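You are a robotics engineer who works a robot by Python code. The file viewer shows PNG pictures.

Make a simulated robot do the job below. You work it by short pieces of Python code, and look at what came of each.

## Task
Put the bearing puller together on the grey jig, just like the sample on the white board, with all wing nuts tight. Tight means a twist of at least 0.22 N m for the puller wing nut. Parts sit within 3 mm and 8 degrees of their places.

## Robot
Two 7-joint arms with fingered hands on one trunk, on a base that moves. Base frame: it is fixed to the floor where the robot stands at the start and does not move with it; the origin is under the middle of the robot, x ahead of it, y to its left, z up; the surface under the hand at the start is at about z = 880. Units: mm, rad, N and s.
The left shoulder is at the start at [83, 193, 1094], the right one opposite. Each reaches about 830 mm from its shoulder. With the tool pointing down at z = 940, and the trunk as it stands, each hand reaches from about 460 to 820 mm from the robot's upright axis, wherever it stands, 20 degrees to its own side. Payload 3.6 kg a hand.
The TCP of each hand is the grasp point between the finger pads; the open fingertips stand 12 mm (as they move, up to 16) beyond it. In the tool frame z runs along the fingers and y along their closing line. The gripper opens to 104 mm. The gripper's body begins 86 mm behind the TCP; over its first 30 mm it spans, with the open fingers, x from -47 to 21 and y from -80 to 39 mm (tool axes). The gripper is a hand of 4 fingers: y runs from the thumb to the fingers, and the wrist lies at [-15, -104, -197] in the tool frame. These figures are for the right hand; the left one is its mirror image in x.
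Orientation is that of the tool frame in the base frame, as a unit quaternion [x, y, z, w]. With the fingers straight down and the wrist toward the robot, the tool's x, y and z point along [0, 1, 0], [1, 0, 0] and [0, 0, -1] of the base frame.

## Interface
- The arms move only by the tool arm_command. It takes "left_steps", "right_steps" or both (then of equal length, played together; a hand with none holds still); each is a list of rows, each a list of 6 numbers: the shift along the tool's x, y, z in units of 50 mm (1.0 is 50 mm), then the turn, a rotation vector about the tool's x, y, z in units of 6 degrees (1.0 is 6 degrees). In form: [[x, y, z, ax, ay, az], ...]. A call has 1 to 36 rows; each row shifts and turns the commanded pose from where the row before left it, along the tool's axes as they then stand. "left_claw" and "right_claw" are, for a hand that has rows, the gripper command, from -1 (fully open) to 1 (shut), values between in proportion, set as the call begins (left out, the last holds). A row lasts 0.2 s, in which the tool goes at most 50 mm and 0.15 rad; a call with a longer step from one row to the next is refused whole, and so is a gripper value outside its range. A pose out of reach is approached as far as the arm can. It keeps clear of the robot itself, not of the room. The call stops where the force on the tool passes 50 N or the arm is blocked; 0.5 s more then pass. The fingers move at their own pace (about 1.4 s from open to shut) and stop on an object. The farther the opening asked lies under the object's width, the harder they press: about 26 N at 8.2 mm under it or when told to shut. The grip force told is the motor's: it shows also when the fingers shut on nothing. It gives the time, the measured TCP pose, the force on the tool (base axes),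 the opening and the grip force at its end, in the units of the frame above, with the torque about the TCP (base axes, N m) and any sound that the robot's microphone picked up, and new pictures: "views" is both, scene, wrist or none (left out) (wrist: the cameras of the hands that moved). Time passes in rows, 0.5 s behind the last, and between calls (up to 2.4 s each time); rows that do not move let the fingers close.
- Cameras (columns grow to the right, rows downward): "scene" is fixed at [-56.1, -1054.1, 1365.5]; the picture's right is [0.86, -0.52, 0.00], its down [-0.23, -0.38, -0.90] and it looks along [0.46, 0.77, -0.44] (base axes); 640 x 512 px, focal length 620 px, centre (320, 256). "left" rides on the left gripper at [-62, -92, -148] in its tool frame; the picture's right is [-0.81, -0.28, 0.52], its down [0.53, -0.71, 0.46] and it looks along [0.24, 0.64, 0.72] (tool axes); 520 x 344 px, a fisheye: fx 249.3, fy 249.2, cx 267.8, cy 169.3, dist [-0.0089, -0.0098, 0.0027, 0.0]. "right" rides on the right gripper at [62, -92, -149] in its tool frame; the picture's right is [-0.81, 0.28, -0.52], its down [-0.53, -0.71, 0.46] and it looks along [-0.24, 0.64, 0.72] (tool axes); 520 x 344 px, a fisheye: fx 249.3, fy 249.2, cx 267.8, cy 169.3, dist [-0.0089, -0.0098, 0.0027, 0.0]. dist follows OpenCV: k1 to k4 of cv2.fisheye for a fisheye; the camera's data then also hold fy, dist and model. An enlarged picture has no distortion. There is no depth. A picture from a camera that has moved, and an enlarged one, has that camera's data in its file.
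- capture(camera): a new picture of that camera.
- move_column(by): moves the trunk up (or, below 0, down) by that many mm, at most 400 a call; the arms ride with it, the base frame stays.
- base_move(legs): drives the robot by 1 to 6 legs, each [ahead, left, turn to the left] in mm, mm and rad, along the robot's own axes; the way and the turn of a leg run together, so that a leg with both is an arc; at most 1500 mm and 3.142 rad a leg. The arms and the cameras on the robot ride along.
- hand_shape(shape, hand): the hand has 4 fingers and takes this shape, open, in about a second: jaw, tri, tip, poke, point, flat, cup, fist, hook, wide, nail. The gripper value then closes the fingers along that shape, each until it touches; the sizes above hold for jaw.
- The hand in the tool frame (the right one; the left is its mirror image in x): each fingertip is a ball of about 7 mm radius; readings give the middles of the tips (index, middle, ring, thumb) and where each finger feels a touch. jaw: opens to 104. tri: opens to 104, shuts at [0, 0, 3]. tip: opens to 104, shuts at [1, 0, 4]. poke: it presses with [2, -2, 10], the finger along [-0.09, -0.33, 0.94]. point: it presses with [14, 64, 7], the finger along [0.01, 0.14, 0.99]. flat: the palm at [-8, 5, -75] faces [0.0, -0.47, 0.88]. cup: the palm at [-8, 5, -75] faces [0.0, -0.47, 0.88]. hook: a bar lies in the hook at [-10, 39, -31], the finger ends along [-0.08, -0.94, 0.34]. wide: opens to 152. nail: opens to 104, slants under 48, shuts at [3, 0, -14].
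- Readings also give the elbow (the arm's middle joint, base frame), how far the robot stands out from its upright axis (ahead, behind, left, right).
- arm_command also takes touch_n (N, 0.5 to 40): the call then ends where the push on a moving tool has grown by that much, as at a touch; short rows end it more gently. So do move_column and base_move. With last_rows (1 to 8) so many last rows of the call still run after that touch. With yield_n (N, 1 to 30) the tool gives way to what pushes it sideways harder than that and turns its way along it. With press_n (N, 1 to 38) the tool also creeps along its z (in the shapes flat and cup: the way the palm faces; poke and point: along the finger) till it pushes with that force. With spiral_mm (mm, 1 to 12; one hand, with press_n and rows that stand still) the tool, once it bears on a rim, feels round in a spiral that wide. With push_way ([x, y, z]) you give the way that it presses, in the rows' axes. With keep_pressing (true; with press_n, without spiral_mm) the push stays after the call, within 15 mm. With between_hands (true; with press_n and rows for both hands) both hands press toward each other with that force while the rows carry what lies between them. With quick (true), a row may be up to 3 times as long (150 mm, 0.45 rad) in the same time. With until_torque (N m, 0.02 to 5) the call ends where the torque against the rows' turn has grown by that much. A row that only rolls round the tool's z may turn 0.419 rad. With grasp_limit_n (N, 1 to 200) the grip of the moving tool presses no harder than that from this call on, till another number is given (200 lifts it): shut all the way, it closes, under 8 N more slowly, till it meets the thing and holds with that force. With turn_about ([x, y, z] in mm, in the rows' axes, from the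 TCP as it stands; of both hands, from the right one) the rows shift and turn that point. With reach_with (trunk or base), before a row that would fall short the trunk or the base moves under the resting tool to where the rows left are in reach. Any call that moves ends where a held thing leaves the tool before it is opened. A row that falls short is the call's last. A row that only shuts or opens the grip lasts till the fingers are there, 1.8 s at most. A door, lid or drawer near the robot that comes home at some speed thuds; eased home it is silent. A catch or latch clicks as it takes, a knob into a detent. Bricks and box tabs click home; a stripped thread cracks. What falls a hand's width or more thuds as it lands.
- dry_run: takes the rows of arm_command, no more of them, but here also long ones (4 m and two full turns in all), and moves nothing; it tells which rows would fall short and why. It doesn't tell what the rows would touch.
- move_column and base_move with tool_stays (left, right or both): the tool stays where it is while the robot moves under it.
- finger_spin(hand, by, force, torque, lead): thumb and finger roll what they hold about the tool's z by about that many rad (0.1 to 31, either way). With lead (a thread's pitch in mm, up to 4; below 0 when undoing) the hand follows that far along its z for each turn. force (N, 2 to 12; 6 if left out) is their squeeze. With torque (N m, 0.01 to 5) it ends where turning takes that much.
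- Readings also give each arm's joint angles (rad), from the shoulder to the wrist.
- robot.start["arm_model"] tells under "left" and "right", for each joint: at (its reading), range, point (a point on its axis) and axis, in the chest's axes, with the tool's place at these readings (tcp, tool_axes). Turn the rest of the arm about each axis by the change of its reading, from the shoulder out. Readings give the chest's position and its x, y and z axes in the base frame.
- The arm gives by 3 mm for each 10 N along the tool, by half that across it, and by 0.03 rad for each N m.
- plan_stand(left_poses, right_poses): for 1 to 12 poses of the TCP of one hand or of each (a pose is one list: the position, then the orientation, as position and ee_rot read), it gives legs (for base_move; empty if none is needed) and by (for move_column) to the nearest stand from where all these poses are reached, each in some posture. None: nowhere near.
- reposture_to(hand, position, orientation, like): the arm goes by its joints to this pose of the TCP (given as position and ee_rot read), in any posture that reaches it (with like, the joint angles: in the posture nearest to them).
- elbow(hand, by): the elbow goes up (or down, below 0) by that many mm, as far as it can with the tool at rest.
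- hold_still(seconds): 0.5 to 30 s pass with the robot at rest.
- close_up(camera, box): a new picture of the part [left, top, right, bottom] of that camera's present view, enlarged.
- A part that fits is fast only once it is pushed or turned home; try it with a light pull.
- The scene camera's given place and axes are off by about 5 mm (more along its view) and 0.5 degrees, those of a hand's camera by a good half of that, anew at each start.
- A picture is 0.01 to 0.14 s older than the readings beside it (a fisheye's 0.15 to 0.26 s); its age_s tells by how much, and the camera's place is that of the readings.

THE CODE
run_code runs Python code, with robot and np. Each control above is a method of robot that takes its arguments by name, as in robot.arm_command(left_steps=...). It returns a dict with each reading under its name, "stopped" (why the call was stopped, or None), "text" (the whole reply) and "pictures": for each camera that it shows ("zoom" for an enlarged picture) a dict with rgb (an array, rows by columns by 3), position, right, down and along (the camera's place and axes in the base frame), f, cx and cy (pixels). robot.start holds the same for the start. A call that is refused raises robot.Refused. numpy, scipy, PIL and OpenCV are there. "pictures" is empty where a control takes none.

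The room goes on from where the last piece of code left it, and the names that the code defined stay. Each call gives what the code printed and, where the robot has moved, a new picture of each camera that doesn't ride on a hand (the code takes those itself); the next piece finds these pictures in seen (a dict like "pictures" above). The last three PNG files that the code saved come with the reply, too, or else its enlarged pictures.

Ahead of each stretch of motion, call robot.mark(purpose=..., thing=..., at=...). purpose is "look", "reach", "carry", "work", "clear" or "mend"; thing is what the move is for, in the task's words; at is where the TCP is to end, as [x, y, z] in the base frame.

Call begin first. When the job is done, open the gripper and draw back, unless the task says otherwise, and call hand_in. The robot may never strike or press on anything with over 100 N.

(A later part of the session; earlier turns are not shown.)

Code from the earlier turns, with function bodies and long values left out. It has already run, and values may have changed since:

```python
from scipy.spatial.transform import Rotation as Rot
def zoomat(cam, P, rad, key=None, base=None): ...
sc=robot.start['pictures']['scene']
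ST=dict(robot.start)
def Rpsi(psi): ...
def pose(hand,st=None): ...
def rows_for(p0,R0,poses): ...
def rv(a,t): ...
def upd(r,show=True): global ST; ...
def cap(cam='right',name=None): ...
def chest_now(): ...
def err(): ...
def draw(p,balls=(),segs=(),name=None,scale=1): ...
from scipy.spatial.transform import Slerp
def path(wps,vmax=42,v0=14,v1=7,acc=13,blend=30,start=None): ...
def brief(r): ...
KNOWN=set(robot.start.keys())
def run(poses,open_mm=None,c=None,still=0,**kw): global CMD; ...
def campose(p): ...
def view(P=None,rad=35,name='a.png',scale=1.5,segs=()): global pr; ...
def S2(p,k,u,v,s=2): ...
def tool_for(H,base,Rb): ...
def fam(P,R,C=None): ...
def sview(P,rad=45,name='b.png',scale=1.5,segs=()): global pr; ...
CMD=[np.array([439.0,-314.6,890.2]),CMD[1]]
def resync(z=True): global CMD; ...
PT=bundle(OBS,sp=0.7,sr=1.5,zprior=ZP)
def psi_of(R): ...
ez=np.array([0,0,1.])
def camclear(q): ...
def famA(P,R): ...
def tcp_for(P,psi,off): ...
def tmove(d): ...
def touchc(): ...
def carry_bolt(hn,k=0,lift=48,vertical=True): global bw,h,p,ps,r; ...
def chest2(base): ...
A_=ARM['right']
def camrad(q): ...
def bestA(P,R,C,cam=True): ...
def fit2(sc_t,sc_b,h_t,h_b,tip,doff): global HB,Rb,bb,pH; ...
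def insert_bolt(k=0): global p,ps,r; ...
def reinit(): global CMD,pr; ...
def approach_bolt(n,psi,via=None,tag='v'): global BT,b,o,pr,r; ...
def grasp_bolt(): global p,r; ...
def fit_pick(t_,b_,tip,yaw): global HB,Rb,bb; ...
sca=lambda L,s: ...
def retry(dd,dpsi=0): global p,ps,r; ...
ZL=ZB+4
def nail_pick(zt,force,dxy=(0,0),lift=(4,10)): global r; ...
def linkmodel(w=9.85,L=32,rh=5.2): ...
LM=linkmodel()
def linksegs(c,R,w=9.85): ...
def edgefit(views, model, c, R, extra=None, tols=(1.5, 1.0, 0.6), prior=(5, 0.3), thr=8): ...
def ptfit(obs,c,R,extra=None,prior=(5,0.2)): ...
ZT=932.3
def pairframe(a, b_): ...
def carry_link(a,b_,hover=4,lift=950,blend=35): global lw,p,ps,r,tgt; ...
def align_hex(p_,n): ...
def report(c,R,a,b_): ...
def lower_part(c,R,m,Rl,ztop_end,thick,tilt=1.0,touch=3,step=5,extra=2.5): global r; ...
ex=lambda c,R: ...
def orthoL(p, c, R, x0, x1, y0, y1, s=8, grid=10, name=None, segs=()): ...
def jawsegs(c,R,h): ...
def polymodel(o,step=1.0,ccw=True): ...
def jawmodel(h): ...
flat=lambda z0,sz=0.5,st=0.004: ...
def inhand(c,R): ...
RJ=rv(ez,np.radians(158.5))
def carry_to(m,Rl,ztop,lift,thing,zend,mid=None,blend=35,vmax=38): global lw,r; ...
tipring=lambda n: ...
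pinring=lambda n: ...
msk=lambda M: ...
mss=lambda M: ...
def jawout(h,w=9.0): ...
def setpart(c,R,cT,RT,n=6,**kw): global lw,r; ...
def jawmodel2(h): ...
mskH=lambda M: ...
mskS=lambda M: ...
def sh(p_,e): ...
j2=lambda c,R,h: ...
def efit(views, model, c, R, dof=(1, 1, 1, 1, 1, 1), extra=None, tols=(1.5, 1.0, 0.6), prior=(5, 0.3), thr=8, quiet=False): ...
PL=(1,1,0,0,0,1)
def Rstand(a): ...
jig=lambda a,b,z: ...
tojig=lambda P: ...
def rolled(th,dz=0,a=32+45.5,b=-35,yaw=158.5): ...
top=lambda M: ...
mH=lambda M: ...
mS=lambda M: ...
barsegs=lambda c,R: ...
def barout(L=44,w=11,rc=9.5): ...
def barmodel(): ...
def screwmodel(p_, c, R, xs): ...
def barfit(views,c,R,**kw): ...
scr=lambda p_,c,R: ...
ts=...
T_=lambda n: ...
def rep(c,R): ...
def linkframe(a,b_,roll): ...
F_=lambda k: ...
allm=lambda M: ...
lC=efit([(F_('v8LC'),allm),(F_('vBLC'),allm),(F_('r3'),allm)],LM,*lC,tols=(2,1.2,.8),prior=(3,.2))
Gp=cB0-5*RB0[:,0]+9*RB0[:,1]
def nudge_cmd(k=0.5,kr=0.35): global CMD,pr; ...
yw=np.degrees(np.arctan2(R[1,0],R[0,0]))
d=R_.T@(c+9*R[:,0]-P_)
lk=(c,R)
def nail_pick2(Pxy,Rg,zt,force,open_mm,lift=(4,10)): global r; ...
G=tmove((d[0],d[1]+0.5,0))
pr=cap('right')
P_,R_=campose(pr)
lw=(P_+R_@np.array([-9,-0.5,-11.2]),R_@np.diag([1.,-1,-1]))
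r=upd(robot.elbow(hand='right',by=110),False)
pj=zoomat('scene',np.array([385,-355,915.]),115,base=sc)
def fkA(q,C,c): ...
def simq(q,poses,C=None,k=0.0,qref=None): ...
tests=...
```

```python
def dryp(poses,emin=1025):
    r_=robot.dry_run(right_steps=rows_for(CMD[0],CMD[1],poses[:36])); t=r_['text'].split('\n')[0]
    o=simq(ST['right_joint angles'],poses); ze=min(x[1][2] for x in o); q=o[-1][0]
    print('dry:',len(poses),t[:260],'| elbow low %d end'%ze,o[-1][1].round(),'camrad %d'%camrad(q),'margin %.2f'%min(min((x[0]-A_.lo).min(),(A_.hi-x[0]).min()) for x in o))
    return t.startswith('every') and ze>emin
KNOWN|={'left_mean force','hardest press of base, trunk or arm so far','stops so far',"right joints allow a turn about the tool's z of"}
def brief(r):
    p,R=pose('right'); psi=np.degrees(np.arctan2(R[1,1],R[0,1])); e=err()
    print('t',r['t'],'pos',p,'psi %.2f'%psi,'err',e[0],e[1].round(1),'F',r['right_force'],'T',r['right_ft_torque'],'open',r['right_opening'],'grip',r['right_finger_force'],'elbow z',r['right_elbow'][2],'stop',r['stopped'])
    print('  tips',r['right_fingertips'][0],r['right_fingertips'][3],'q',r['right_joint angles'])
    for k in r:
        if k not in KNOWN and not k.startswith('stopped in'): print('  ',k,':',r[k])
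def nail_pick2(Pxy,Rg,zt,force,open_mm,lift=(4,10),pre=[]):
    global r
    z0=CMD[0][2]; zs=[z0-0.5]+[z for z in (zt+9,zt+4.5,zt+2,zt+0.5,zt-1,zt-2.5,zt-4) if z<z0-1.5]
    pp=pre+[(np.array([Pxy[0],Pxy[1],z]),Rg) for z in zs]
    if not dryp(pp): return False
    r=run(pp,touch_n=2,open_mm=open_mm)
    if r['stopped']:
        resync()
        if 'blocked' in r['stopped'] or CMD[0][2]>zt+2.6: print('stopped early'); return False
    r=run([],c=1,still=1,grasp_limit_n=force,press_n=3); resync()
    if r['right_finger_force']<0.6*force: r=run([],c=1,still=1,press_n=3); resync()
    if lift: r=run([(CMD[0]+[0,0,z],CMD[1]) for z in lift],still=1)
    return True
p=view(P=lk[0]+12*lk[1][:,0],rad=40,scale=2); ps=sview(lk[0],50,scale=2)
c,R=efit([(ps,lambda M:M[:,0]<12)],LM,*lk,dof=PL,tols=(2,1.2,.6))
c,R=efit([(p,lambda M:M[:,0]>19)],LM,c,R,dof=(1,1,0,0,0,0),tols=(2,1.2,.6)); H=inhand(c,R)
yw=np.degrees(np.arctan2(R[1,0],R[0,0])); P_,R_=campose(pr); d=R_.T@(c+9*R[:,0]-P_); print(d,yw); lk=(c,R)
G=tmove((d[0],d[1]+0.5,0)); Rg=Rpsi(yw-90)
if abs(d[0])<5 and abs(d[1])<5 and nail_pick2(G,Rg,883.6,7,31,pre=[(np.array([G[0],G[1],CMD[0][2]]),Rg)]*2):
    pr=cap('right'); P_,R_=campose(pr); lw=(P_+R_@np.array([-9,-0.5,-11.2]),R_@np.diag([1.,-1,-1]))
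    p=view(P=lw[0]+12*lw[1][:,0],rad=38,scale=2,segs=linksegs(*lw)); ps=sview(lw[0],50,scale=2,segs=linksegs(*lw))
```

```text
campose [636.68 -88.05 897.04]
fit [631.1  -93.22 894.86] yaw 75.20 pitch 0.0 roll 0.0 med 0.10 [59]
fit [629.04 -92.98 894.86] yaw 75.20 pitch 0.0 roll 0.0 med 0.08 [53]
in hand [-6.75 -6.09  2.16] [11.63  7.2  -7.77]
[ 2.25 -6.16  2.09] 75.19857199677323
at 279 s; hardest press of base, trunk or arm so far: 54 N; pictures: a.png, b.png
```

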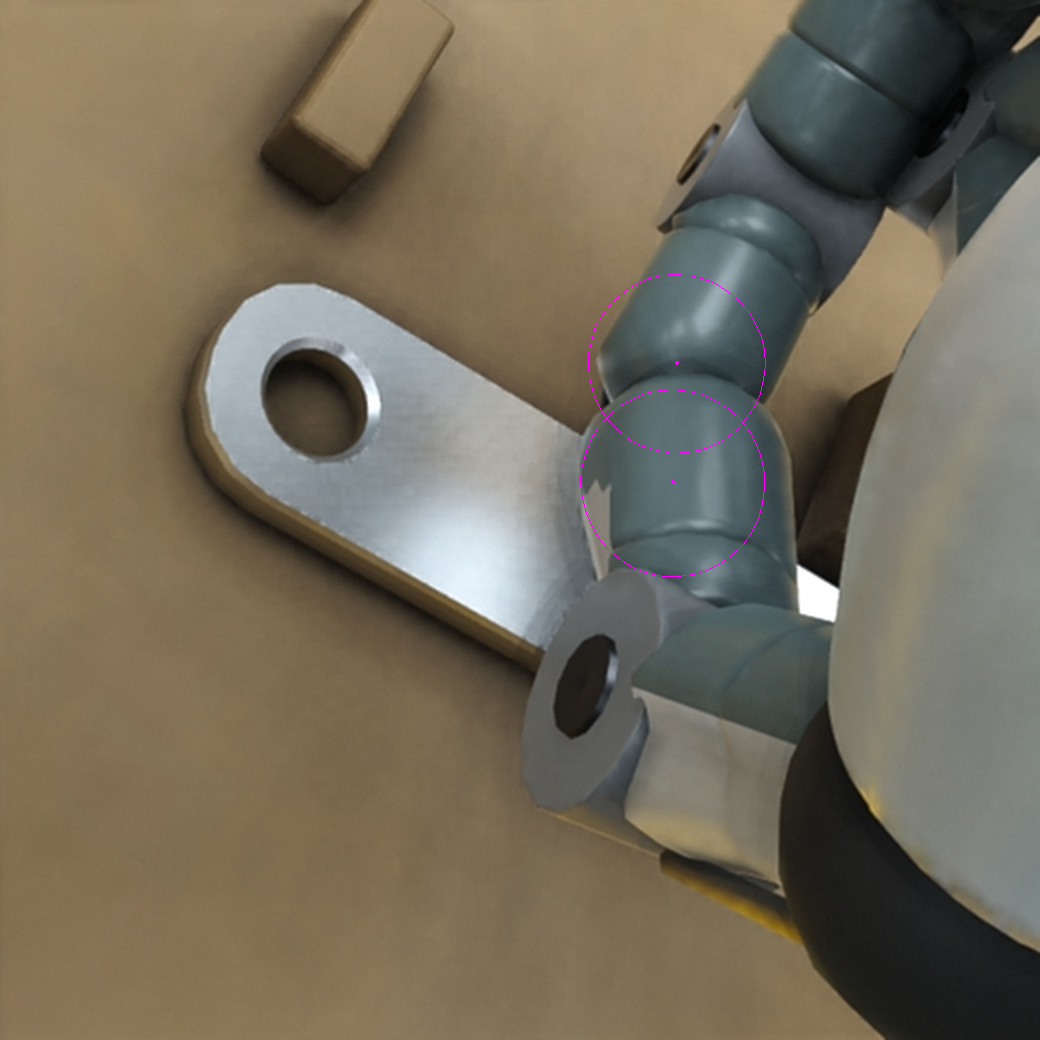

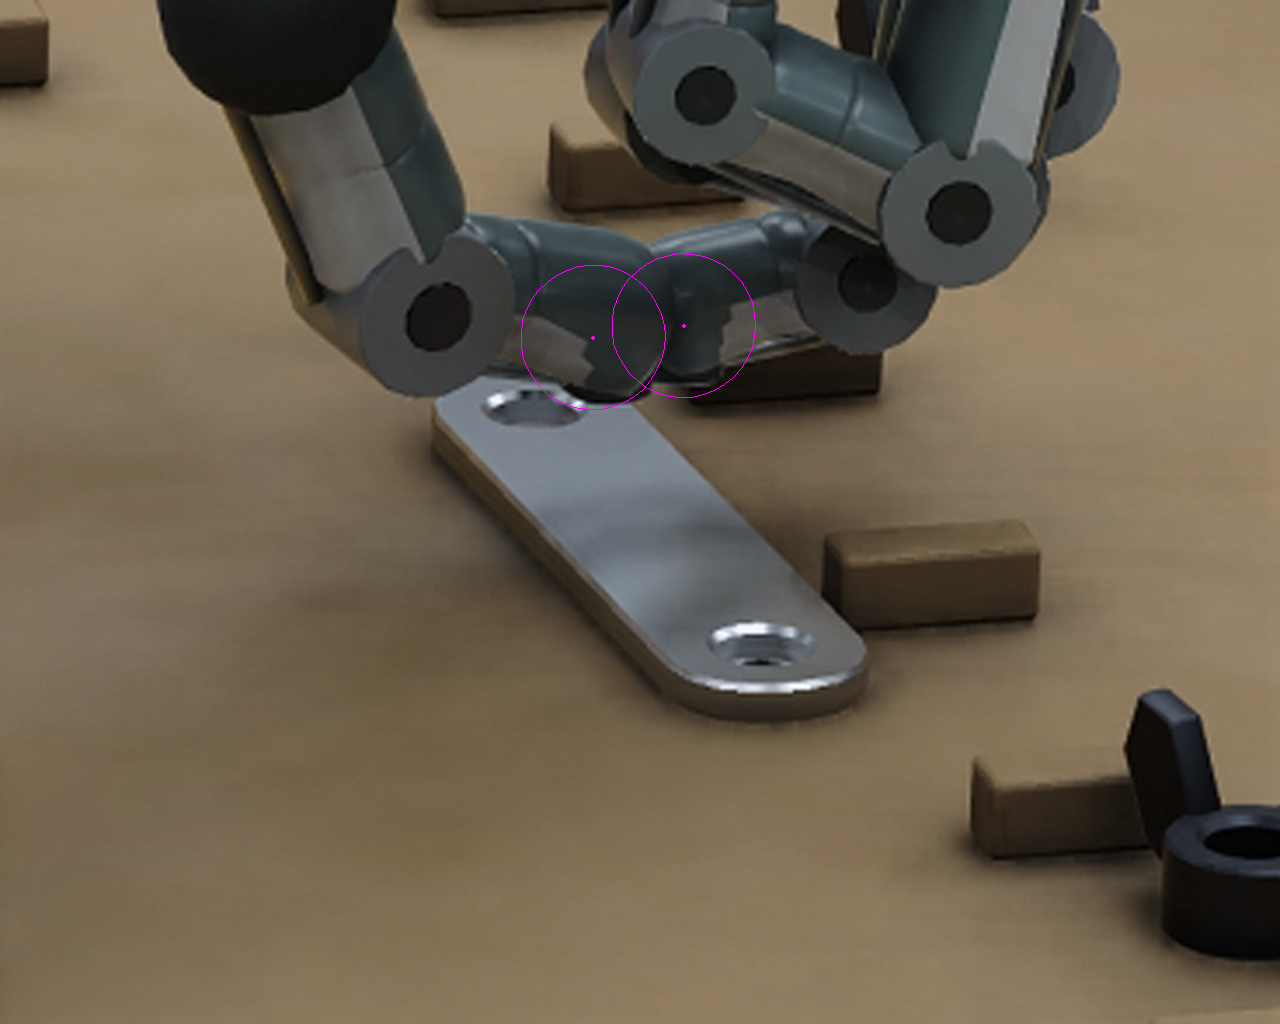

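```python
G=tmove((2.0,-4.9,0)); robot.mark(purpose='reach',thing='link',at=[float(G[0]),float(G[1]),883.6])
if nail_pick2(G,Rg,883.6,7,31,pre=[(np.array([G[0],G[1],CMD[0][2]]),Rg)]*2):
    pr=cap('right'); P_,R_=campose(pr); lw=(P_+R_@np.array([-9,-0.5,-11.2]),R_@np.diag([1.,-1,-1]))
    p=view(P=lw[0]+12*lw[1][:,0],rad=38,scale=2,segs=linksegs(*lw)); ps=sview(lw[0],50,scale=2,segs=linksegs(*lw))
```

```text
dry: 10 every row is in reach | elbow low 1086 end [ 361. -308. 1086.] camrad 46 margin 0.33
t 281.6 pos [633.5 -83.9 884.2] psi -14.54 err [0.16 0.16 4.6 ] [-4.8 -3.7  4.5] F [-0.1, 0.1, -0.7] T [0.04, 0.02, 0.0] open 31.9 grip 0.1 elbow z 1087.5 stop stopped in row 10 (right hand): the force on the tool changed by as much as was asked; the commanded pose now lies on the row's line, as far along as the tool got
  tips [2.1, 22.9, -14.2] [1.7, -23.7, -14.9] q [2.103, 1.159, -1.566, 2.183, 0.899, -1.407, 1.375]
t 283.5 pos [633.1 -83.7 884.7] psi -14.54 err [-0.24  0.36  0.5 ] [-4.8 -3.7  4.5] F [-0.5, -0.5, 3.5] T [0.03, 0.02, 0.02] open 14.6 grip 6.5 elbow z 1087.5 stop None
  tips [2.8, 13.9, -13.2] [2.8, -16.2, -16.0] q [2.103, 1.161, -1.564, 2.185, 0.899, -1.407, 1.375]
   right_touch : [[-1.2, 9.6, -7.8], None, None, [0.0, -10.9, -7.6]]
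t 284.3 pos [633.1 -84.7 893.5] psi -14.54 err [-0.24 -0.64 -1.2 ] [-6.  -2.1  4.5] F [-0.6, -1.0, 0.3] T [-0.01, 0.01, 0.03] open 14.3 grip 6.4 elbow z 1088.0 stop None
  tips [2.8, 13.9, -13.2] [2.8, -16.2, -16.0] q [2.117, 1.161, -1.548, 2.183, 0.923, -1.422, 1.361]
   right_touch : [[-1.0, 8.5, -8.9], None, None, [-0.2, -10.4, -8.0]]
campose [632.81 -84.39 893.78]
at 284 s; hardest press of base, trunk or arm so far: 54 N; pictures: scene, a.png, b.png
```

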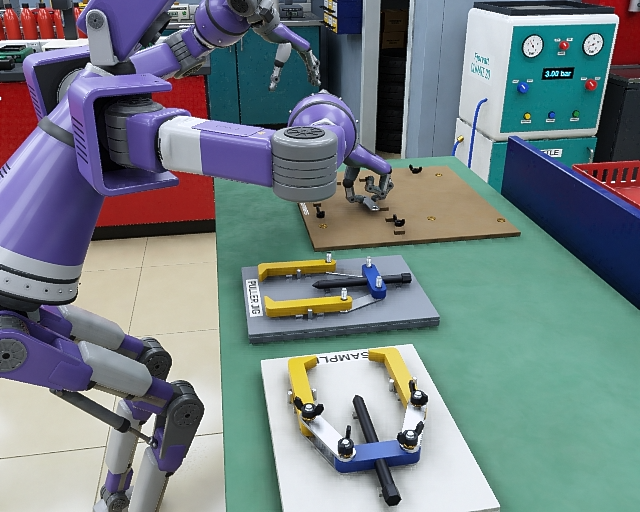

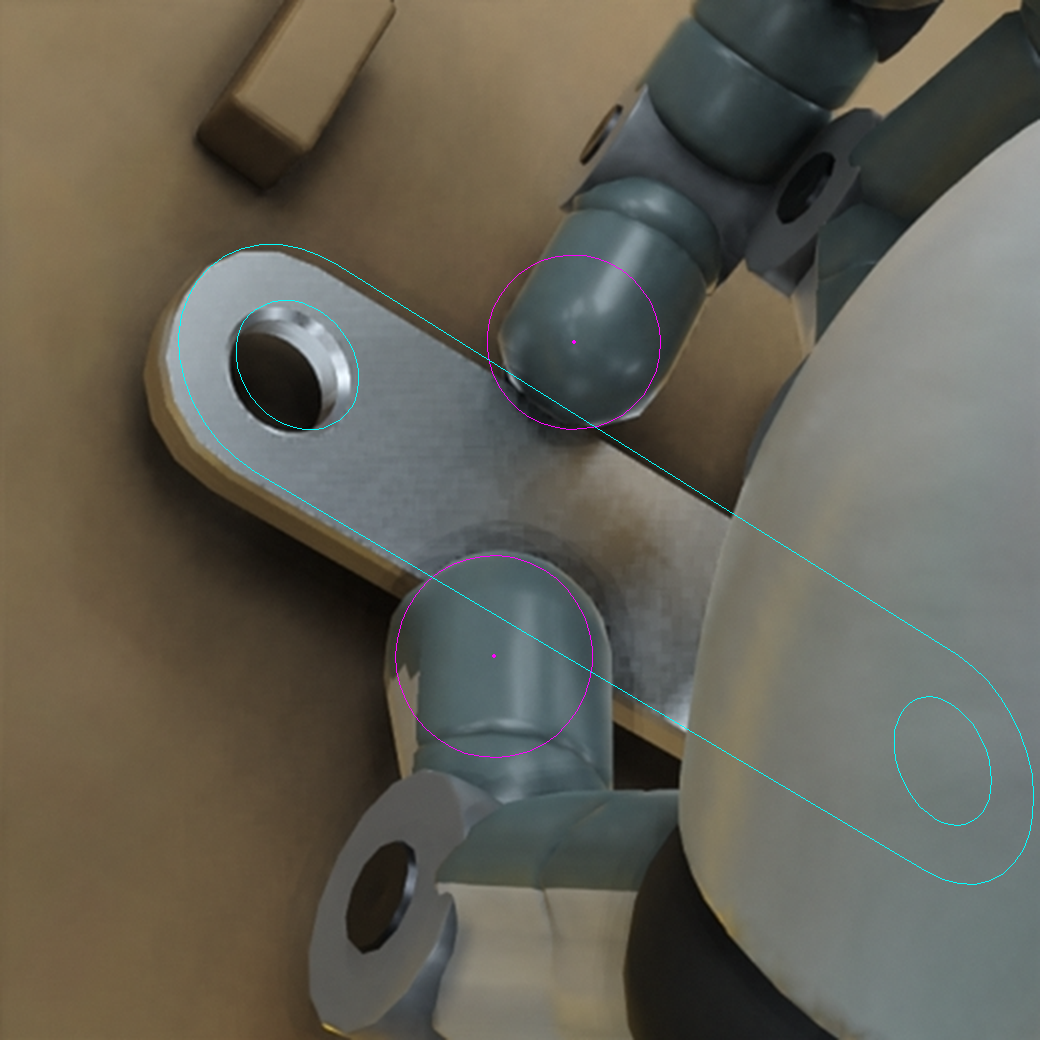

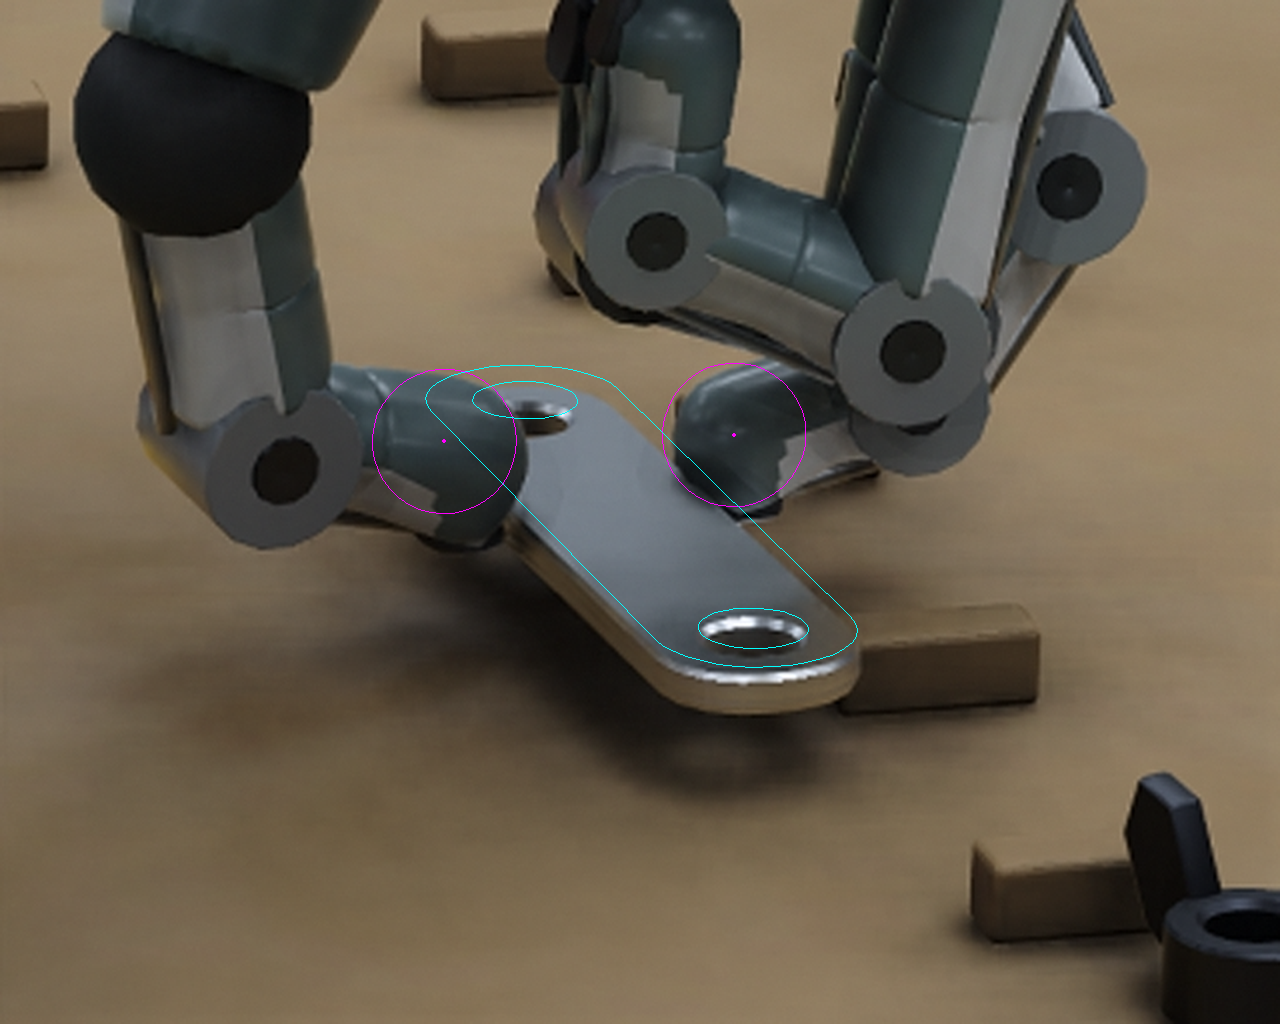

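```python
c,R=ptfit([S2(p,(32,0,0),291,370),S2(ps,(-32,0,0),756,636),S2(ps,(32,0,0),521,416)],*lw,prior=(2,.05))
c,R=efit([(p,lambda M:M[:,0]>17),(ps,lambda M:M[:,0]<-2)],LM,c,R,tols=(1.5,1,.6),prior=(1.5,.04)); HL=inhand(c,R)
def carry_link(a,b_,hover=4,lift=950,blend=30,vmax=34,mid=[]):
    global r,ps,p,lw,tgt
    m,Rl=pairframe(a,b_); tgt=(m,Rl); Pt,Rt=tool_for(HL,m+[0,0,ZT+4+hover],Rl); zt=Pt[2]+lift-(ZT+4+hover)
    pp=path([((CMD[0][0],CMD[0][1],zt),CMD[1])]+mid+[((Pt[0],Pt[1],zt),Rt),(Pt,Rt)],vmax=vmax,v0=8,v1=5,acc=9,blend=blend)
    print('psi',psi_of(Rt),Rt[2])
    if not dryp(pp+[(Pt-[0,0,22],Rt)]): return
    robot.mark(purpose='carry',thing='link',at=(Pt-[0,0,21]).tolist())
    r=run(pp,still=2); lw=(CMD[0]+Rt@HL[0],Rt@HL[1])
    ps=sview(m+[0,0,932],50,scale=2,segs=linksegs(*lw)+ts)
    p=view(P=m+[0,0,935]+16*Rl[:,0],rad=40,scale=2,segs=linksegs(*lw)+ts)
carry_link('H1','H2')
```

```text
fit [629.94 -92.81 903.75] yaw 74.76 pitch -1.0 roll 0.0 med 0.09 [53, 53]
in hand [-8.92 -0.59 -9.94] [  5.51 -12.79   9.17]
psi 44.08901234324484 [ 0.01  0.01 -1.  ]
dry: 16 every row is in reach | elbow low 1069 end [  83. -328. 1070.] camrad 69 margin 0.23
t 287.7 pos [ 423.7 -316.   929.7] psi 44.10 err [-0.81 -1.16 -0.78] [0.8 2.3 0.2] F [-0.4, -0.7, 0.8] T [0.03, 0.01, 0.0] open 14.2 grip 7.4 elbow z 1073.8 stop None
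  tips [2.8, 13.9, -13.2] [2.8, -16.2, -16.0] q [2.304, 2.082, -1.543, 1.897, 2.072, -1.361, -0.925]
   right_mean force : [-0.17, 0.12, -0.82]
   right_touch : [[-1.7, 9.6, -8.2], None, None, [0.0, -11.2, -7.7]]
campose [ 423.   -316.31  929.15]
at 288 s; hardest press of base, trunk or arm so far: 54 N; pictures: scene, b.png, a.png
```

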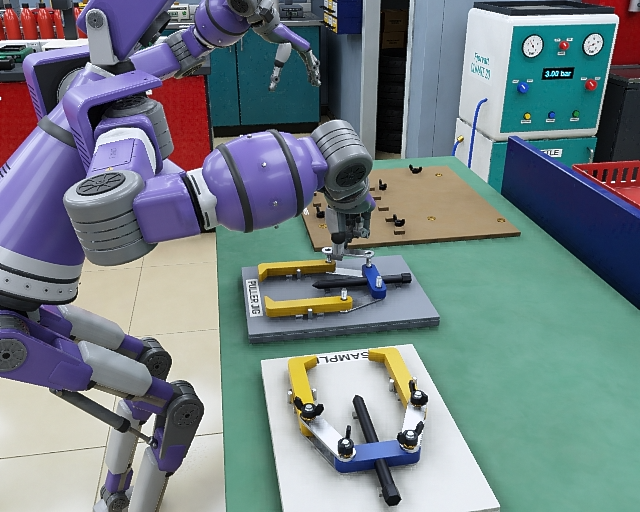

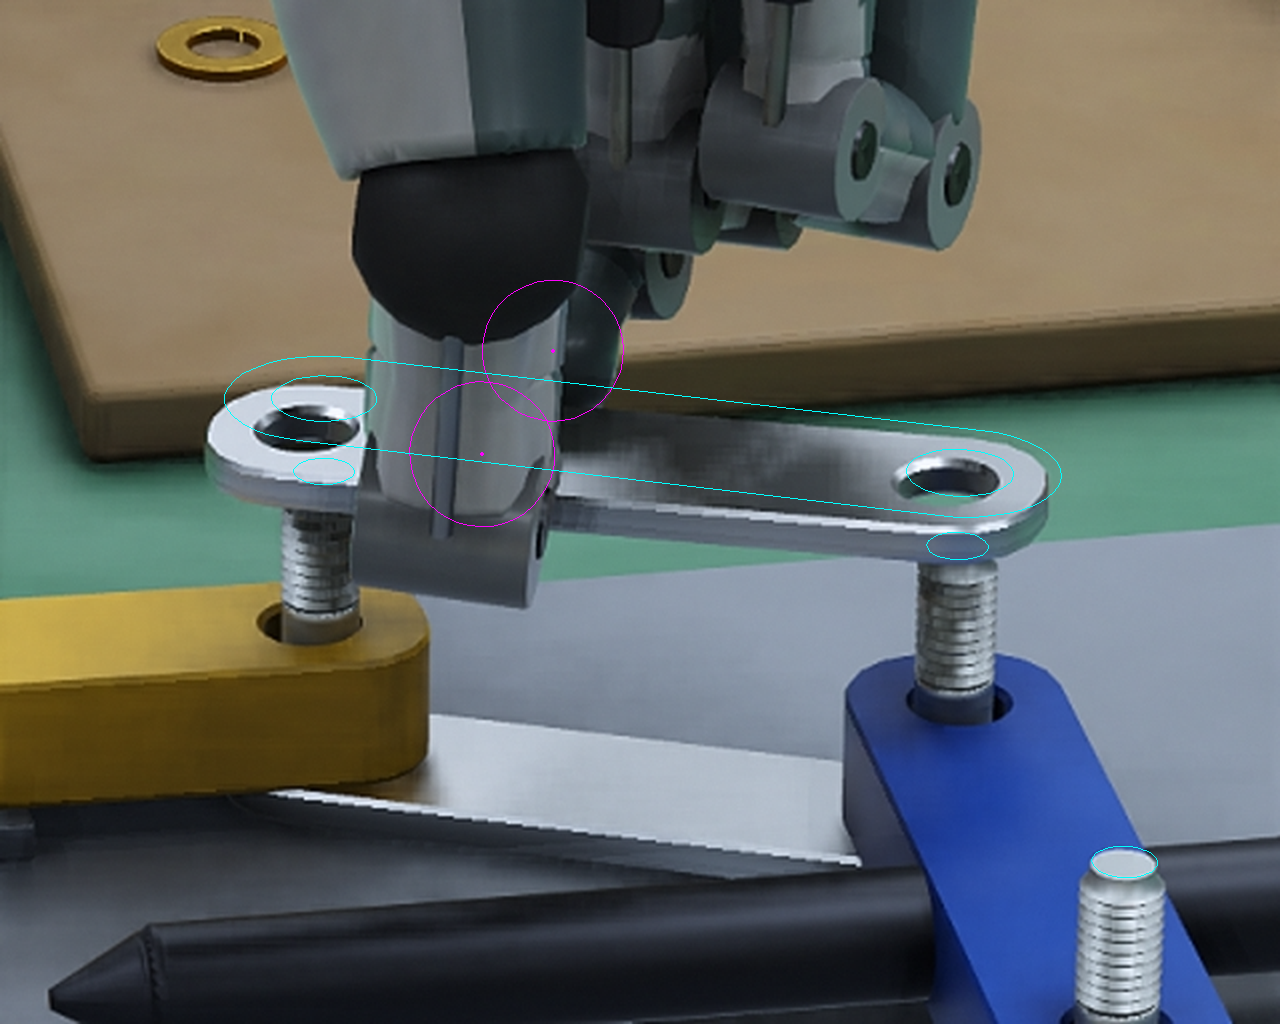

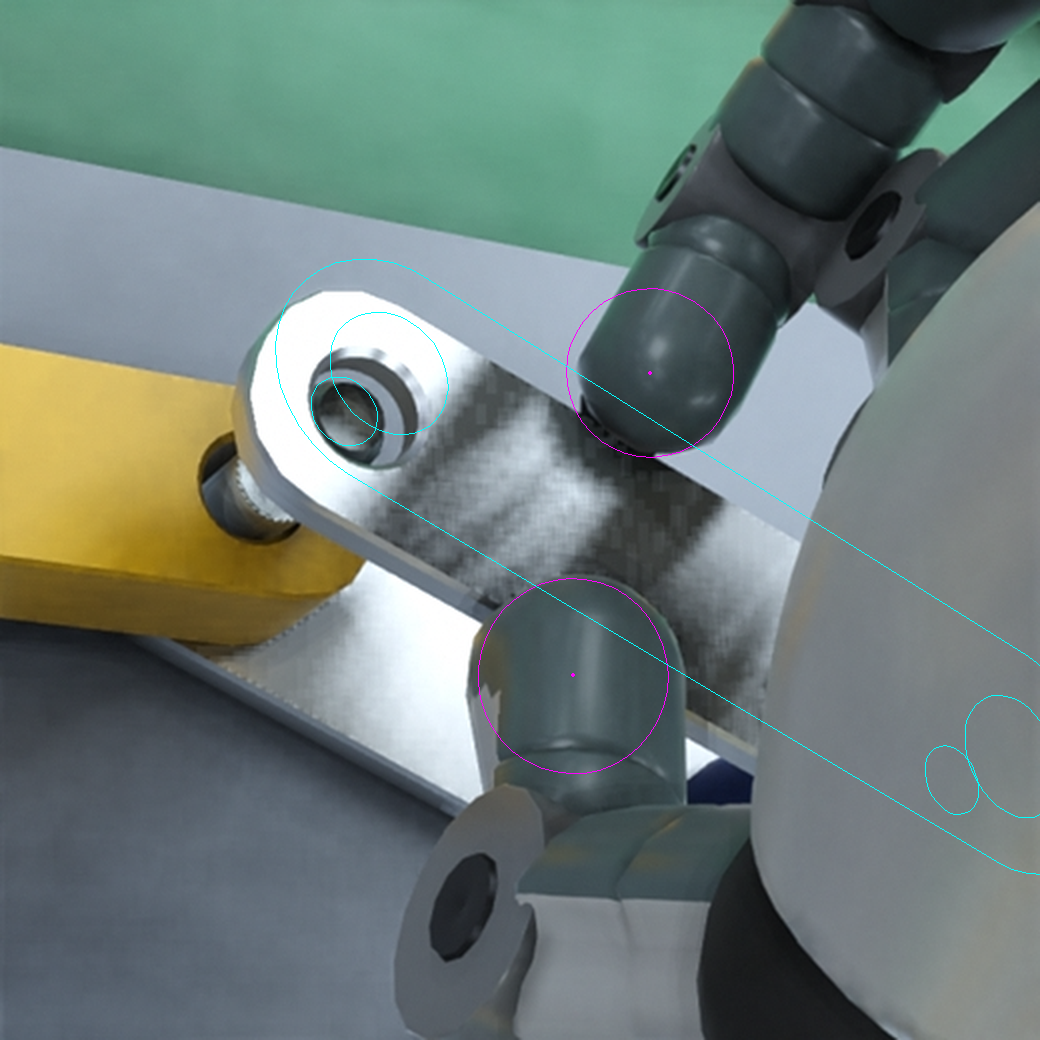

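```python
c,R=ptfit([S2(p,(32,0,0),368,407),S2(ps,(-32,0,0),946,479),S2(ps,(32,0,0),306,427)],*lw,prior=(3,.05))
c,R=efit([(p,lambda M:M[:,0]>-8),(ps,lambda M:(M[:,0]<-5)|(M[:,0]>30))],LM,c,R,tols=(1.2,.8,.6),prior=(1.5,.04)); report(c,R,'H1','H2'); H=inhand(c,R)
def lower_part(c,R,m,Rl,ztop_end,thick,tilt=1.0,touch=3,step=5,extra=2.5):
    global r
    Rfull=Rl@R.T; yaw=rv(ez,np.arctan2(Rfull[1,0],Rfull[0,0])); D=Slerp([0,1],Rot.from_matrix([yaw,Rfull]))(tilt).as_matrix()
    Pt=np.array([m[0],m[1],c[2]])+D@(CMD[0]-c); Rt=D@CMD[1]; drop=c[2]-ztop_end
    zs=[0,1,3]+list(np.arange(3+step,drop-3,step))+[drop-2,drop-0.5,drop+1,drop+extra]
    pp=[(Pt-[0,0,z],Rt) for z in zs]
    if not dryp(pp): return
    r=run(pp,touch_n=touch)
    if r['stopped']: resync()
    print('left to go',drop-(Pt[2]-CMD[0][2]))
if np.linalg.norm((c-tgt[0])[:2])<4:
    lower_part(c,R,*tgt,919.6,4,tilt=0.7,touch=2,step=4,extra=2)
    lw=(tgt[0]+[0,0,919.6],tgt[1]); ps=sview(tgt[0]+[0,0,925],50,scale=2,segs=linksegs(*lw)+ts)
```

```text
fit [ 427.96 -322.67  939.26] yaw 133.69 pitch -2.0 roll -0.4 med 0.09 [46, 92]
H1 hole bottom - tip [-2.31 -1.03  1.88]
H2 hole bottom - tip [-2.23 -0.9   4.06]
in hand [ -7.88  -0.83 -10.23] [ -4.11 -48.34   5.77]
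dry: 10 every row is in reach | elbow low 1075 end [  88. -331. 1076.] camrad 69 margin 0.50
t 290.0 pos [ 426.6 -313.8  912.5] psi 43.95 err [-0.15  0.03  3.5 ] [-7.1 -2.7 -0.1] F [-0.4, -0.5, 0.3] T [-0.02, -0.01, -0.04] open 13.8 grip 6.8 elbow z 1076.2 stop stopped in row 9 (right hand): the force on the tool changed by as much as was asked; the commanded pose now lies on the row's line, as far along as the tool got
  tips [2.8, 13.9, -13.2] [1.9, -15.5, -14.9] q [2.286, 2.073, -1.593, 1.892, 2.07, -1.316, -0.942]
   right_touch : [[-1.4, 9.2, -7.9], None, None, [-0.3, -10.7, -8.0]]
left to go 1.5006470748591028
campose [ 426.4  -314.46  910.95]
at 290 s; hardest press of base, trunk or arm so far: 54 N; pictures: scene, b.png
```

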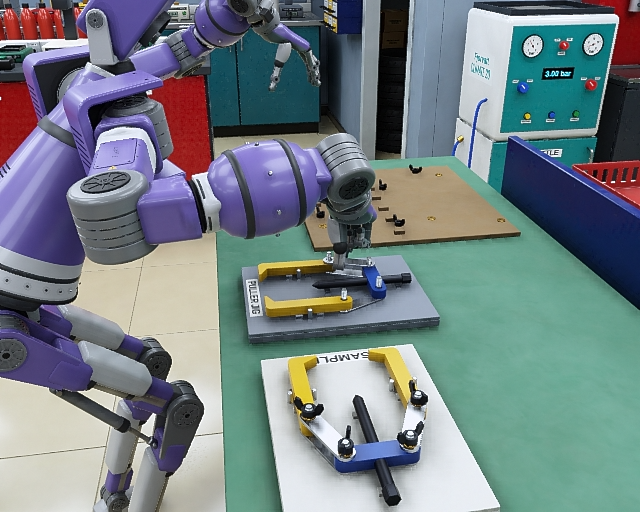

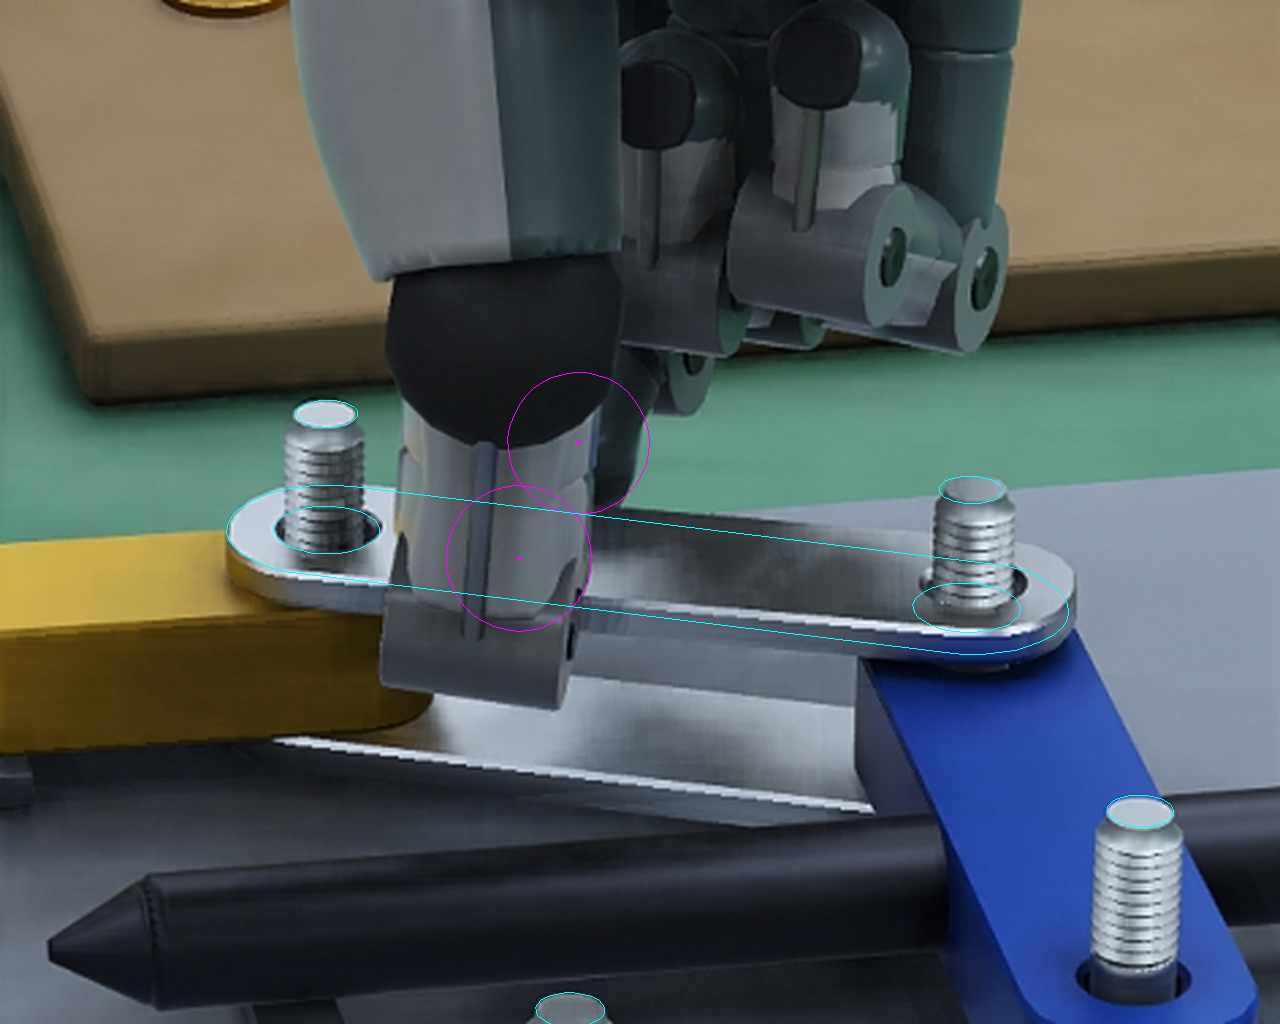

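```python
RC0=rv(ez,np.radians(59.8)); cC0=lC[0]*[1,1,0]
Gp=cC0+9.5*RC0[:,0]+9*RC0[:,1]
up=CMD[0]+[0,0,32]
for w in ([(up,CMD[1]),((Gp[0]-20,Gp[1]-50,945),-22.),((Gp[0],Gp[1],912),-30.2)],
          [(up,CMD[1]),((520,-220,950),-25.),((Gp[0],Gp[1]-50,945),-30.),((Gp[0],Gp[1],912),-30.2)],
          [(up,CMD[1]),((560,-150,950),30.),((Gp[0]+10,Gp[1]-40,945),-10.),((Gp[0],Gp[1],912),-30.2)]):
    pp=path(w); dryp(pp+[(np.array([Gp[0],Gp[1],884]),Rpsi(-30.2))])
for f in famA(np.array([Gp[0],Gp[1],884]),Rpsi(-30.2)): print(round(f[0],2),f[1].round(2),f[2].round(),round(camrad(f[1])))
m34,R34=pairframe('H3','H4'); P34=m34+9*R34[:,0]+[0,0,910]
for f in fam(P34,Rpsi(-86.4)): print(round(f[0],2),f[1].round(2),f[2].round(),round(camrad(f[1])))
```

```text
dry: 15 right hand would fall short: row 7, 8, 9, 10, 11, 12, 13, 14, 15 (row 7: joint 4 at its end (1 is at the shoulder); short by 21.0 mm and 0.07 rad; another posture of the arm reaches the last pose; with reach_with the robot looks for a place from which the rows | elbow low 1072 end [ 467. -201. 1073.] camrad 76 margin -0.10
dry: 20 every row is in reach | elbow low 1064 end [ 467. -201. 1064.] camrad 77 margin -0.04
dry: 17 every row is in reach | elbow low 1078 end [ 468. -201. 1088.] camrad 74 margin 0.04
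0.03 [ 2.06  0.67 -1.54  2.35  0.97 -1.98  2.12] [ 467. -201. 1074.] 76
0.14 [ 2.22  0.67 -1.7   2.35  1.04 -1.87  2.2 ] [ 469. -200. 1111.] 72
0.16 [ 2.37  0.64 -1.86  2.35  1.1  -1.75  2.26] [ 467. -194. 1147.] 67
0.16 [ 2.52  0.6  -2.    2.35  1.15 -1.63  2.32] [ 464. -183. 1183.] 63
0.16 [ 2.65  0.54 -2.14  2.35  1.19 -1.51  2.37] [ 459. -168. 1216.] 59
0.16 [ 2.76  0.46 -2.26  2.35  1.23 -1.39  2.42] [ 451. -150. 1247.] 55
0.11 [ 2.86  0.38 -2.36  2.35  1.26 -1.26  2.46] [ 441. -127. 1275.] 53
0.02 [ 2.95  0.29 -2.45  2.35  1.29 -1.13  2.5 ] [ 430. -102. 1299.] 52
0.31 [ 1.07  2.26 -0.96  2.21  1.18 -1.12  1.97] [ 139. -298. 1261.] 14
0.22 [-0.93  1.11  1.57  2.21  0.94 -1.71  1.65] [  97. -335. 1088.] 58
at 290 s; hardest press of base, trunk or arm so far: 54 N; pictures: scene
```

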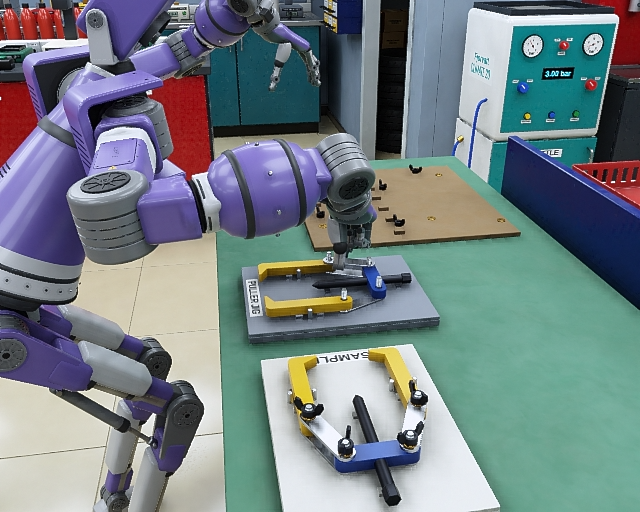

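```python
w=[(up,CMD[1]),((560,-150,950),30.),((Gp[0]+10,Gp[1]-40,945),-10.),((Gp[0],Gp[1],912),-30.2)]
robot.mark(purpose='clear',thing='link',at=up.tolist())
r=run([],open_mm=40,still=1)
pp=path(w,v0=8)
robot.mark(purpose='reach',thing='link',at=[float(Gp[0]),float(Gp[1]),892.])
r=run(pp,still=1); nudge_cmd(0.7)
p=view(P=lC[0]+5*RC0[:,0],rad=52,scale=2,segs=linksegs(*lC))
zl=zoomat('left',lC[0],60,base=cap('left')); draw(zl,(),linksegs(*lC),name='b.png',scale=1.5)
pj=zoomat('scene',np.array([405,-350,915.]),80,base=sc); draw(pj,(),ts+linksegs(*lw),name='c.png',scale=1.5)
```

```text
t 291.3 pos [ 426.8 -313.7  912.4] psi 44.10 err [ 0.05  0.13 -0.1 ] [-6.3 -0.9  2.5] F [0.2, -1.1, 0.5] T [0.0, 0.03, -0.02] open 40.1 grip 0.0 elbow z 1076.2 stop None
  tips [1.0, 27.3, -14.4] [1.5, -28.8, -15.3] q [2.286, 2.073, -1.593, 1.892, 2.07, -1.316, -0.944]
   right_mean force : [-0.22, 0.06, 0.35]
t 295.2 pos [551.3  47.4 909.6] psi -30.00 err [-0.86 -1.02 -2.4 ] [-4.2 -4.7  3.5] F [0.1, -0.3, -0.9] T [0.02, 0.03, -0.01] open 40.7 grip 0.0 elbow z 1126.8 stop None
  tips [2.5, 27.3, -13.3] [1.5, -28.8, -15.3] q [2.288, 0.67, -1.662, 2.361, 1.124, -1.888, 2.176]
at 295 s; hardest press of base, trunk or arm so far: 54 N; pictures: scene, a.png, b.png, c.png
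```

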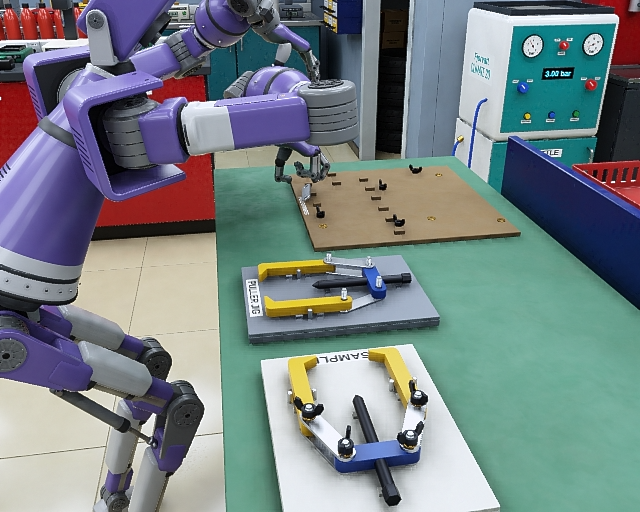

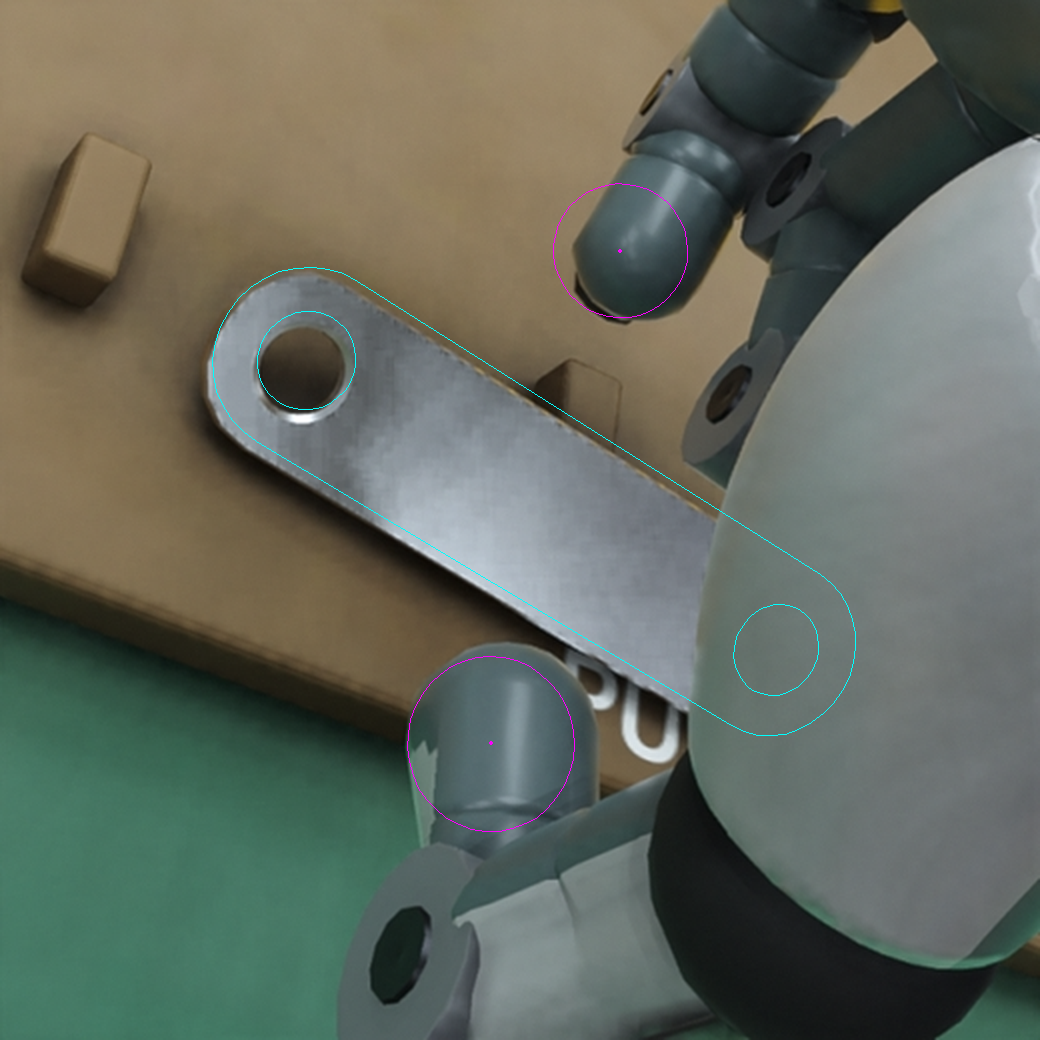

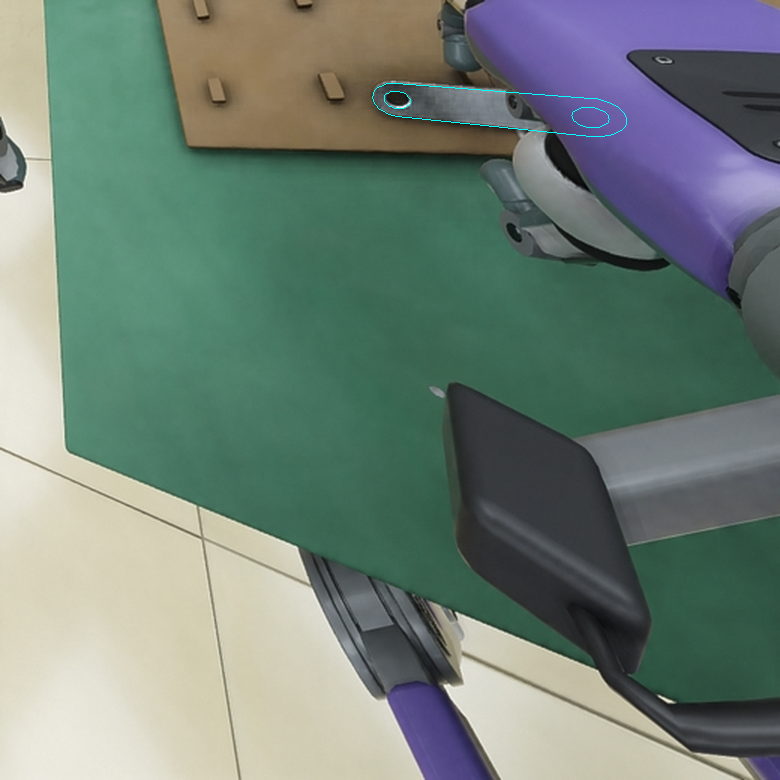

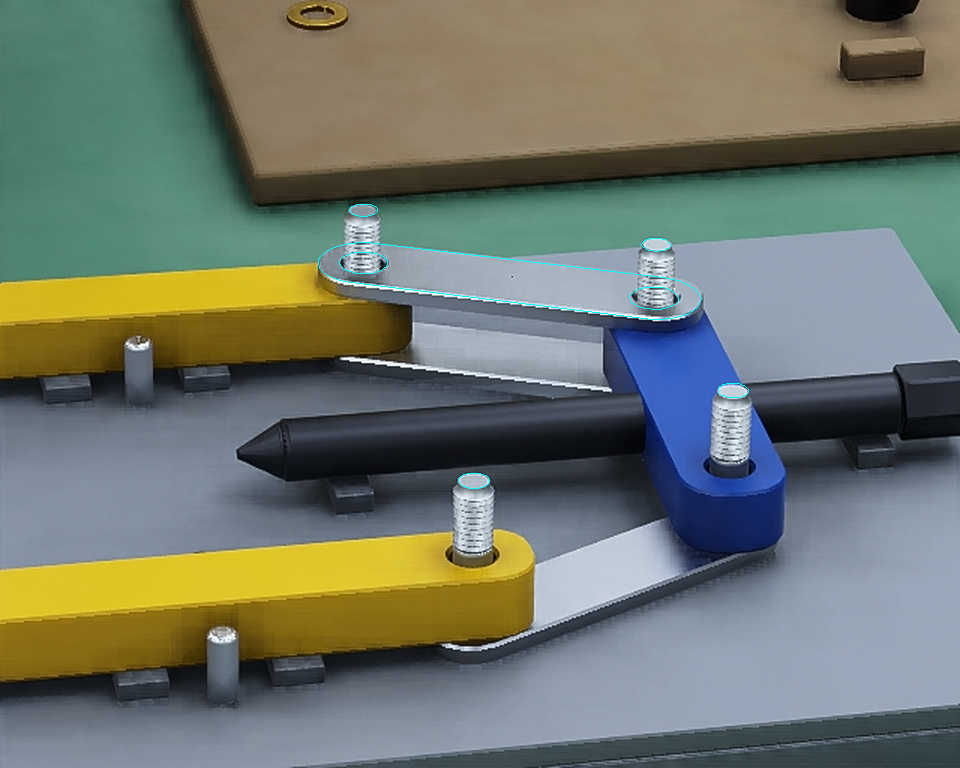

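```python
p0=CMD[0].copy(); R0=CMD[1]; x_,y_=R0[:,0],R0[:,1]
P1_=np.array([p0[0],p0[1],889.8])+0.5*y_+0.5*x_
pp=[(P1_+[0,0,z],R0) for z in (15,8,2.5,0)]+[(P1_-s_*y_,R0) for s_ in (3.5,7.5,11.5,14.5)]+[(P1_-10*y_+[0,0,1.5],R0),(P1_-4*y_+[0,0,2.5],R0),(P1_-1*y_+[0,0,2.5],R0)]
robot.mark(purpose='work',thing='link',at=(P1_-14.5*y_).tolist())
if dryp(pp):
    r=run(pp,still=1,touch_n=6)
    lf=(cC0+8*RC0[:,1]+[0,0,ZL],rv(ez,np.radians(66)))
    p=view(P=lf[0]+5*RC0[:,0],rad=52,scale=2,segs=linksegs(*lf)); ps=sview(lf[0],55,scale=2,segs=linksegs(*lf))
```

```text
dry: 11 every row is in reach | elbow low 1116 end [ 469. -199. 1118.] camrad 71 margin 0.11
t 298.0 pos [551.8  47.  891.8] psi -30.51 err [ 0.63 -1.96 -0.5 ] [-2.8 -3.  -7.1] F [0.2, -0.2, 0.2] T [-0.01, -0.03, -0.01] open 40.7 grip 0.2 elbow z 1156.3 stop None
  tips [2.5, 27.3, -13.3] [1.5, -28.8, -15.3] q [2.429, 0.634, -1.869, 2.36, 1.143, -1.744, 2.267]
campose [551.89  47.22 892.11]
at 298 s; hardest press of base, trunk or arm so far: 54 N; pictures: scene, a.png, b.png
```

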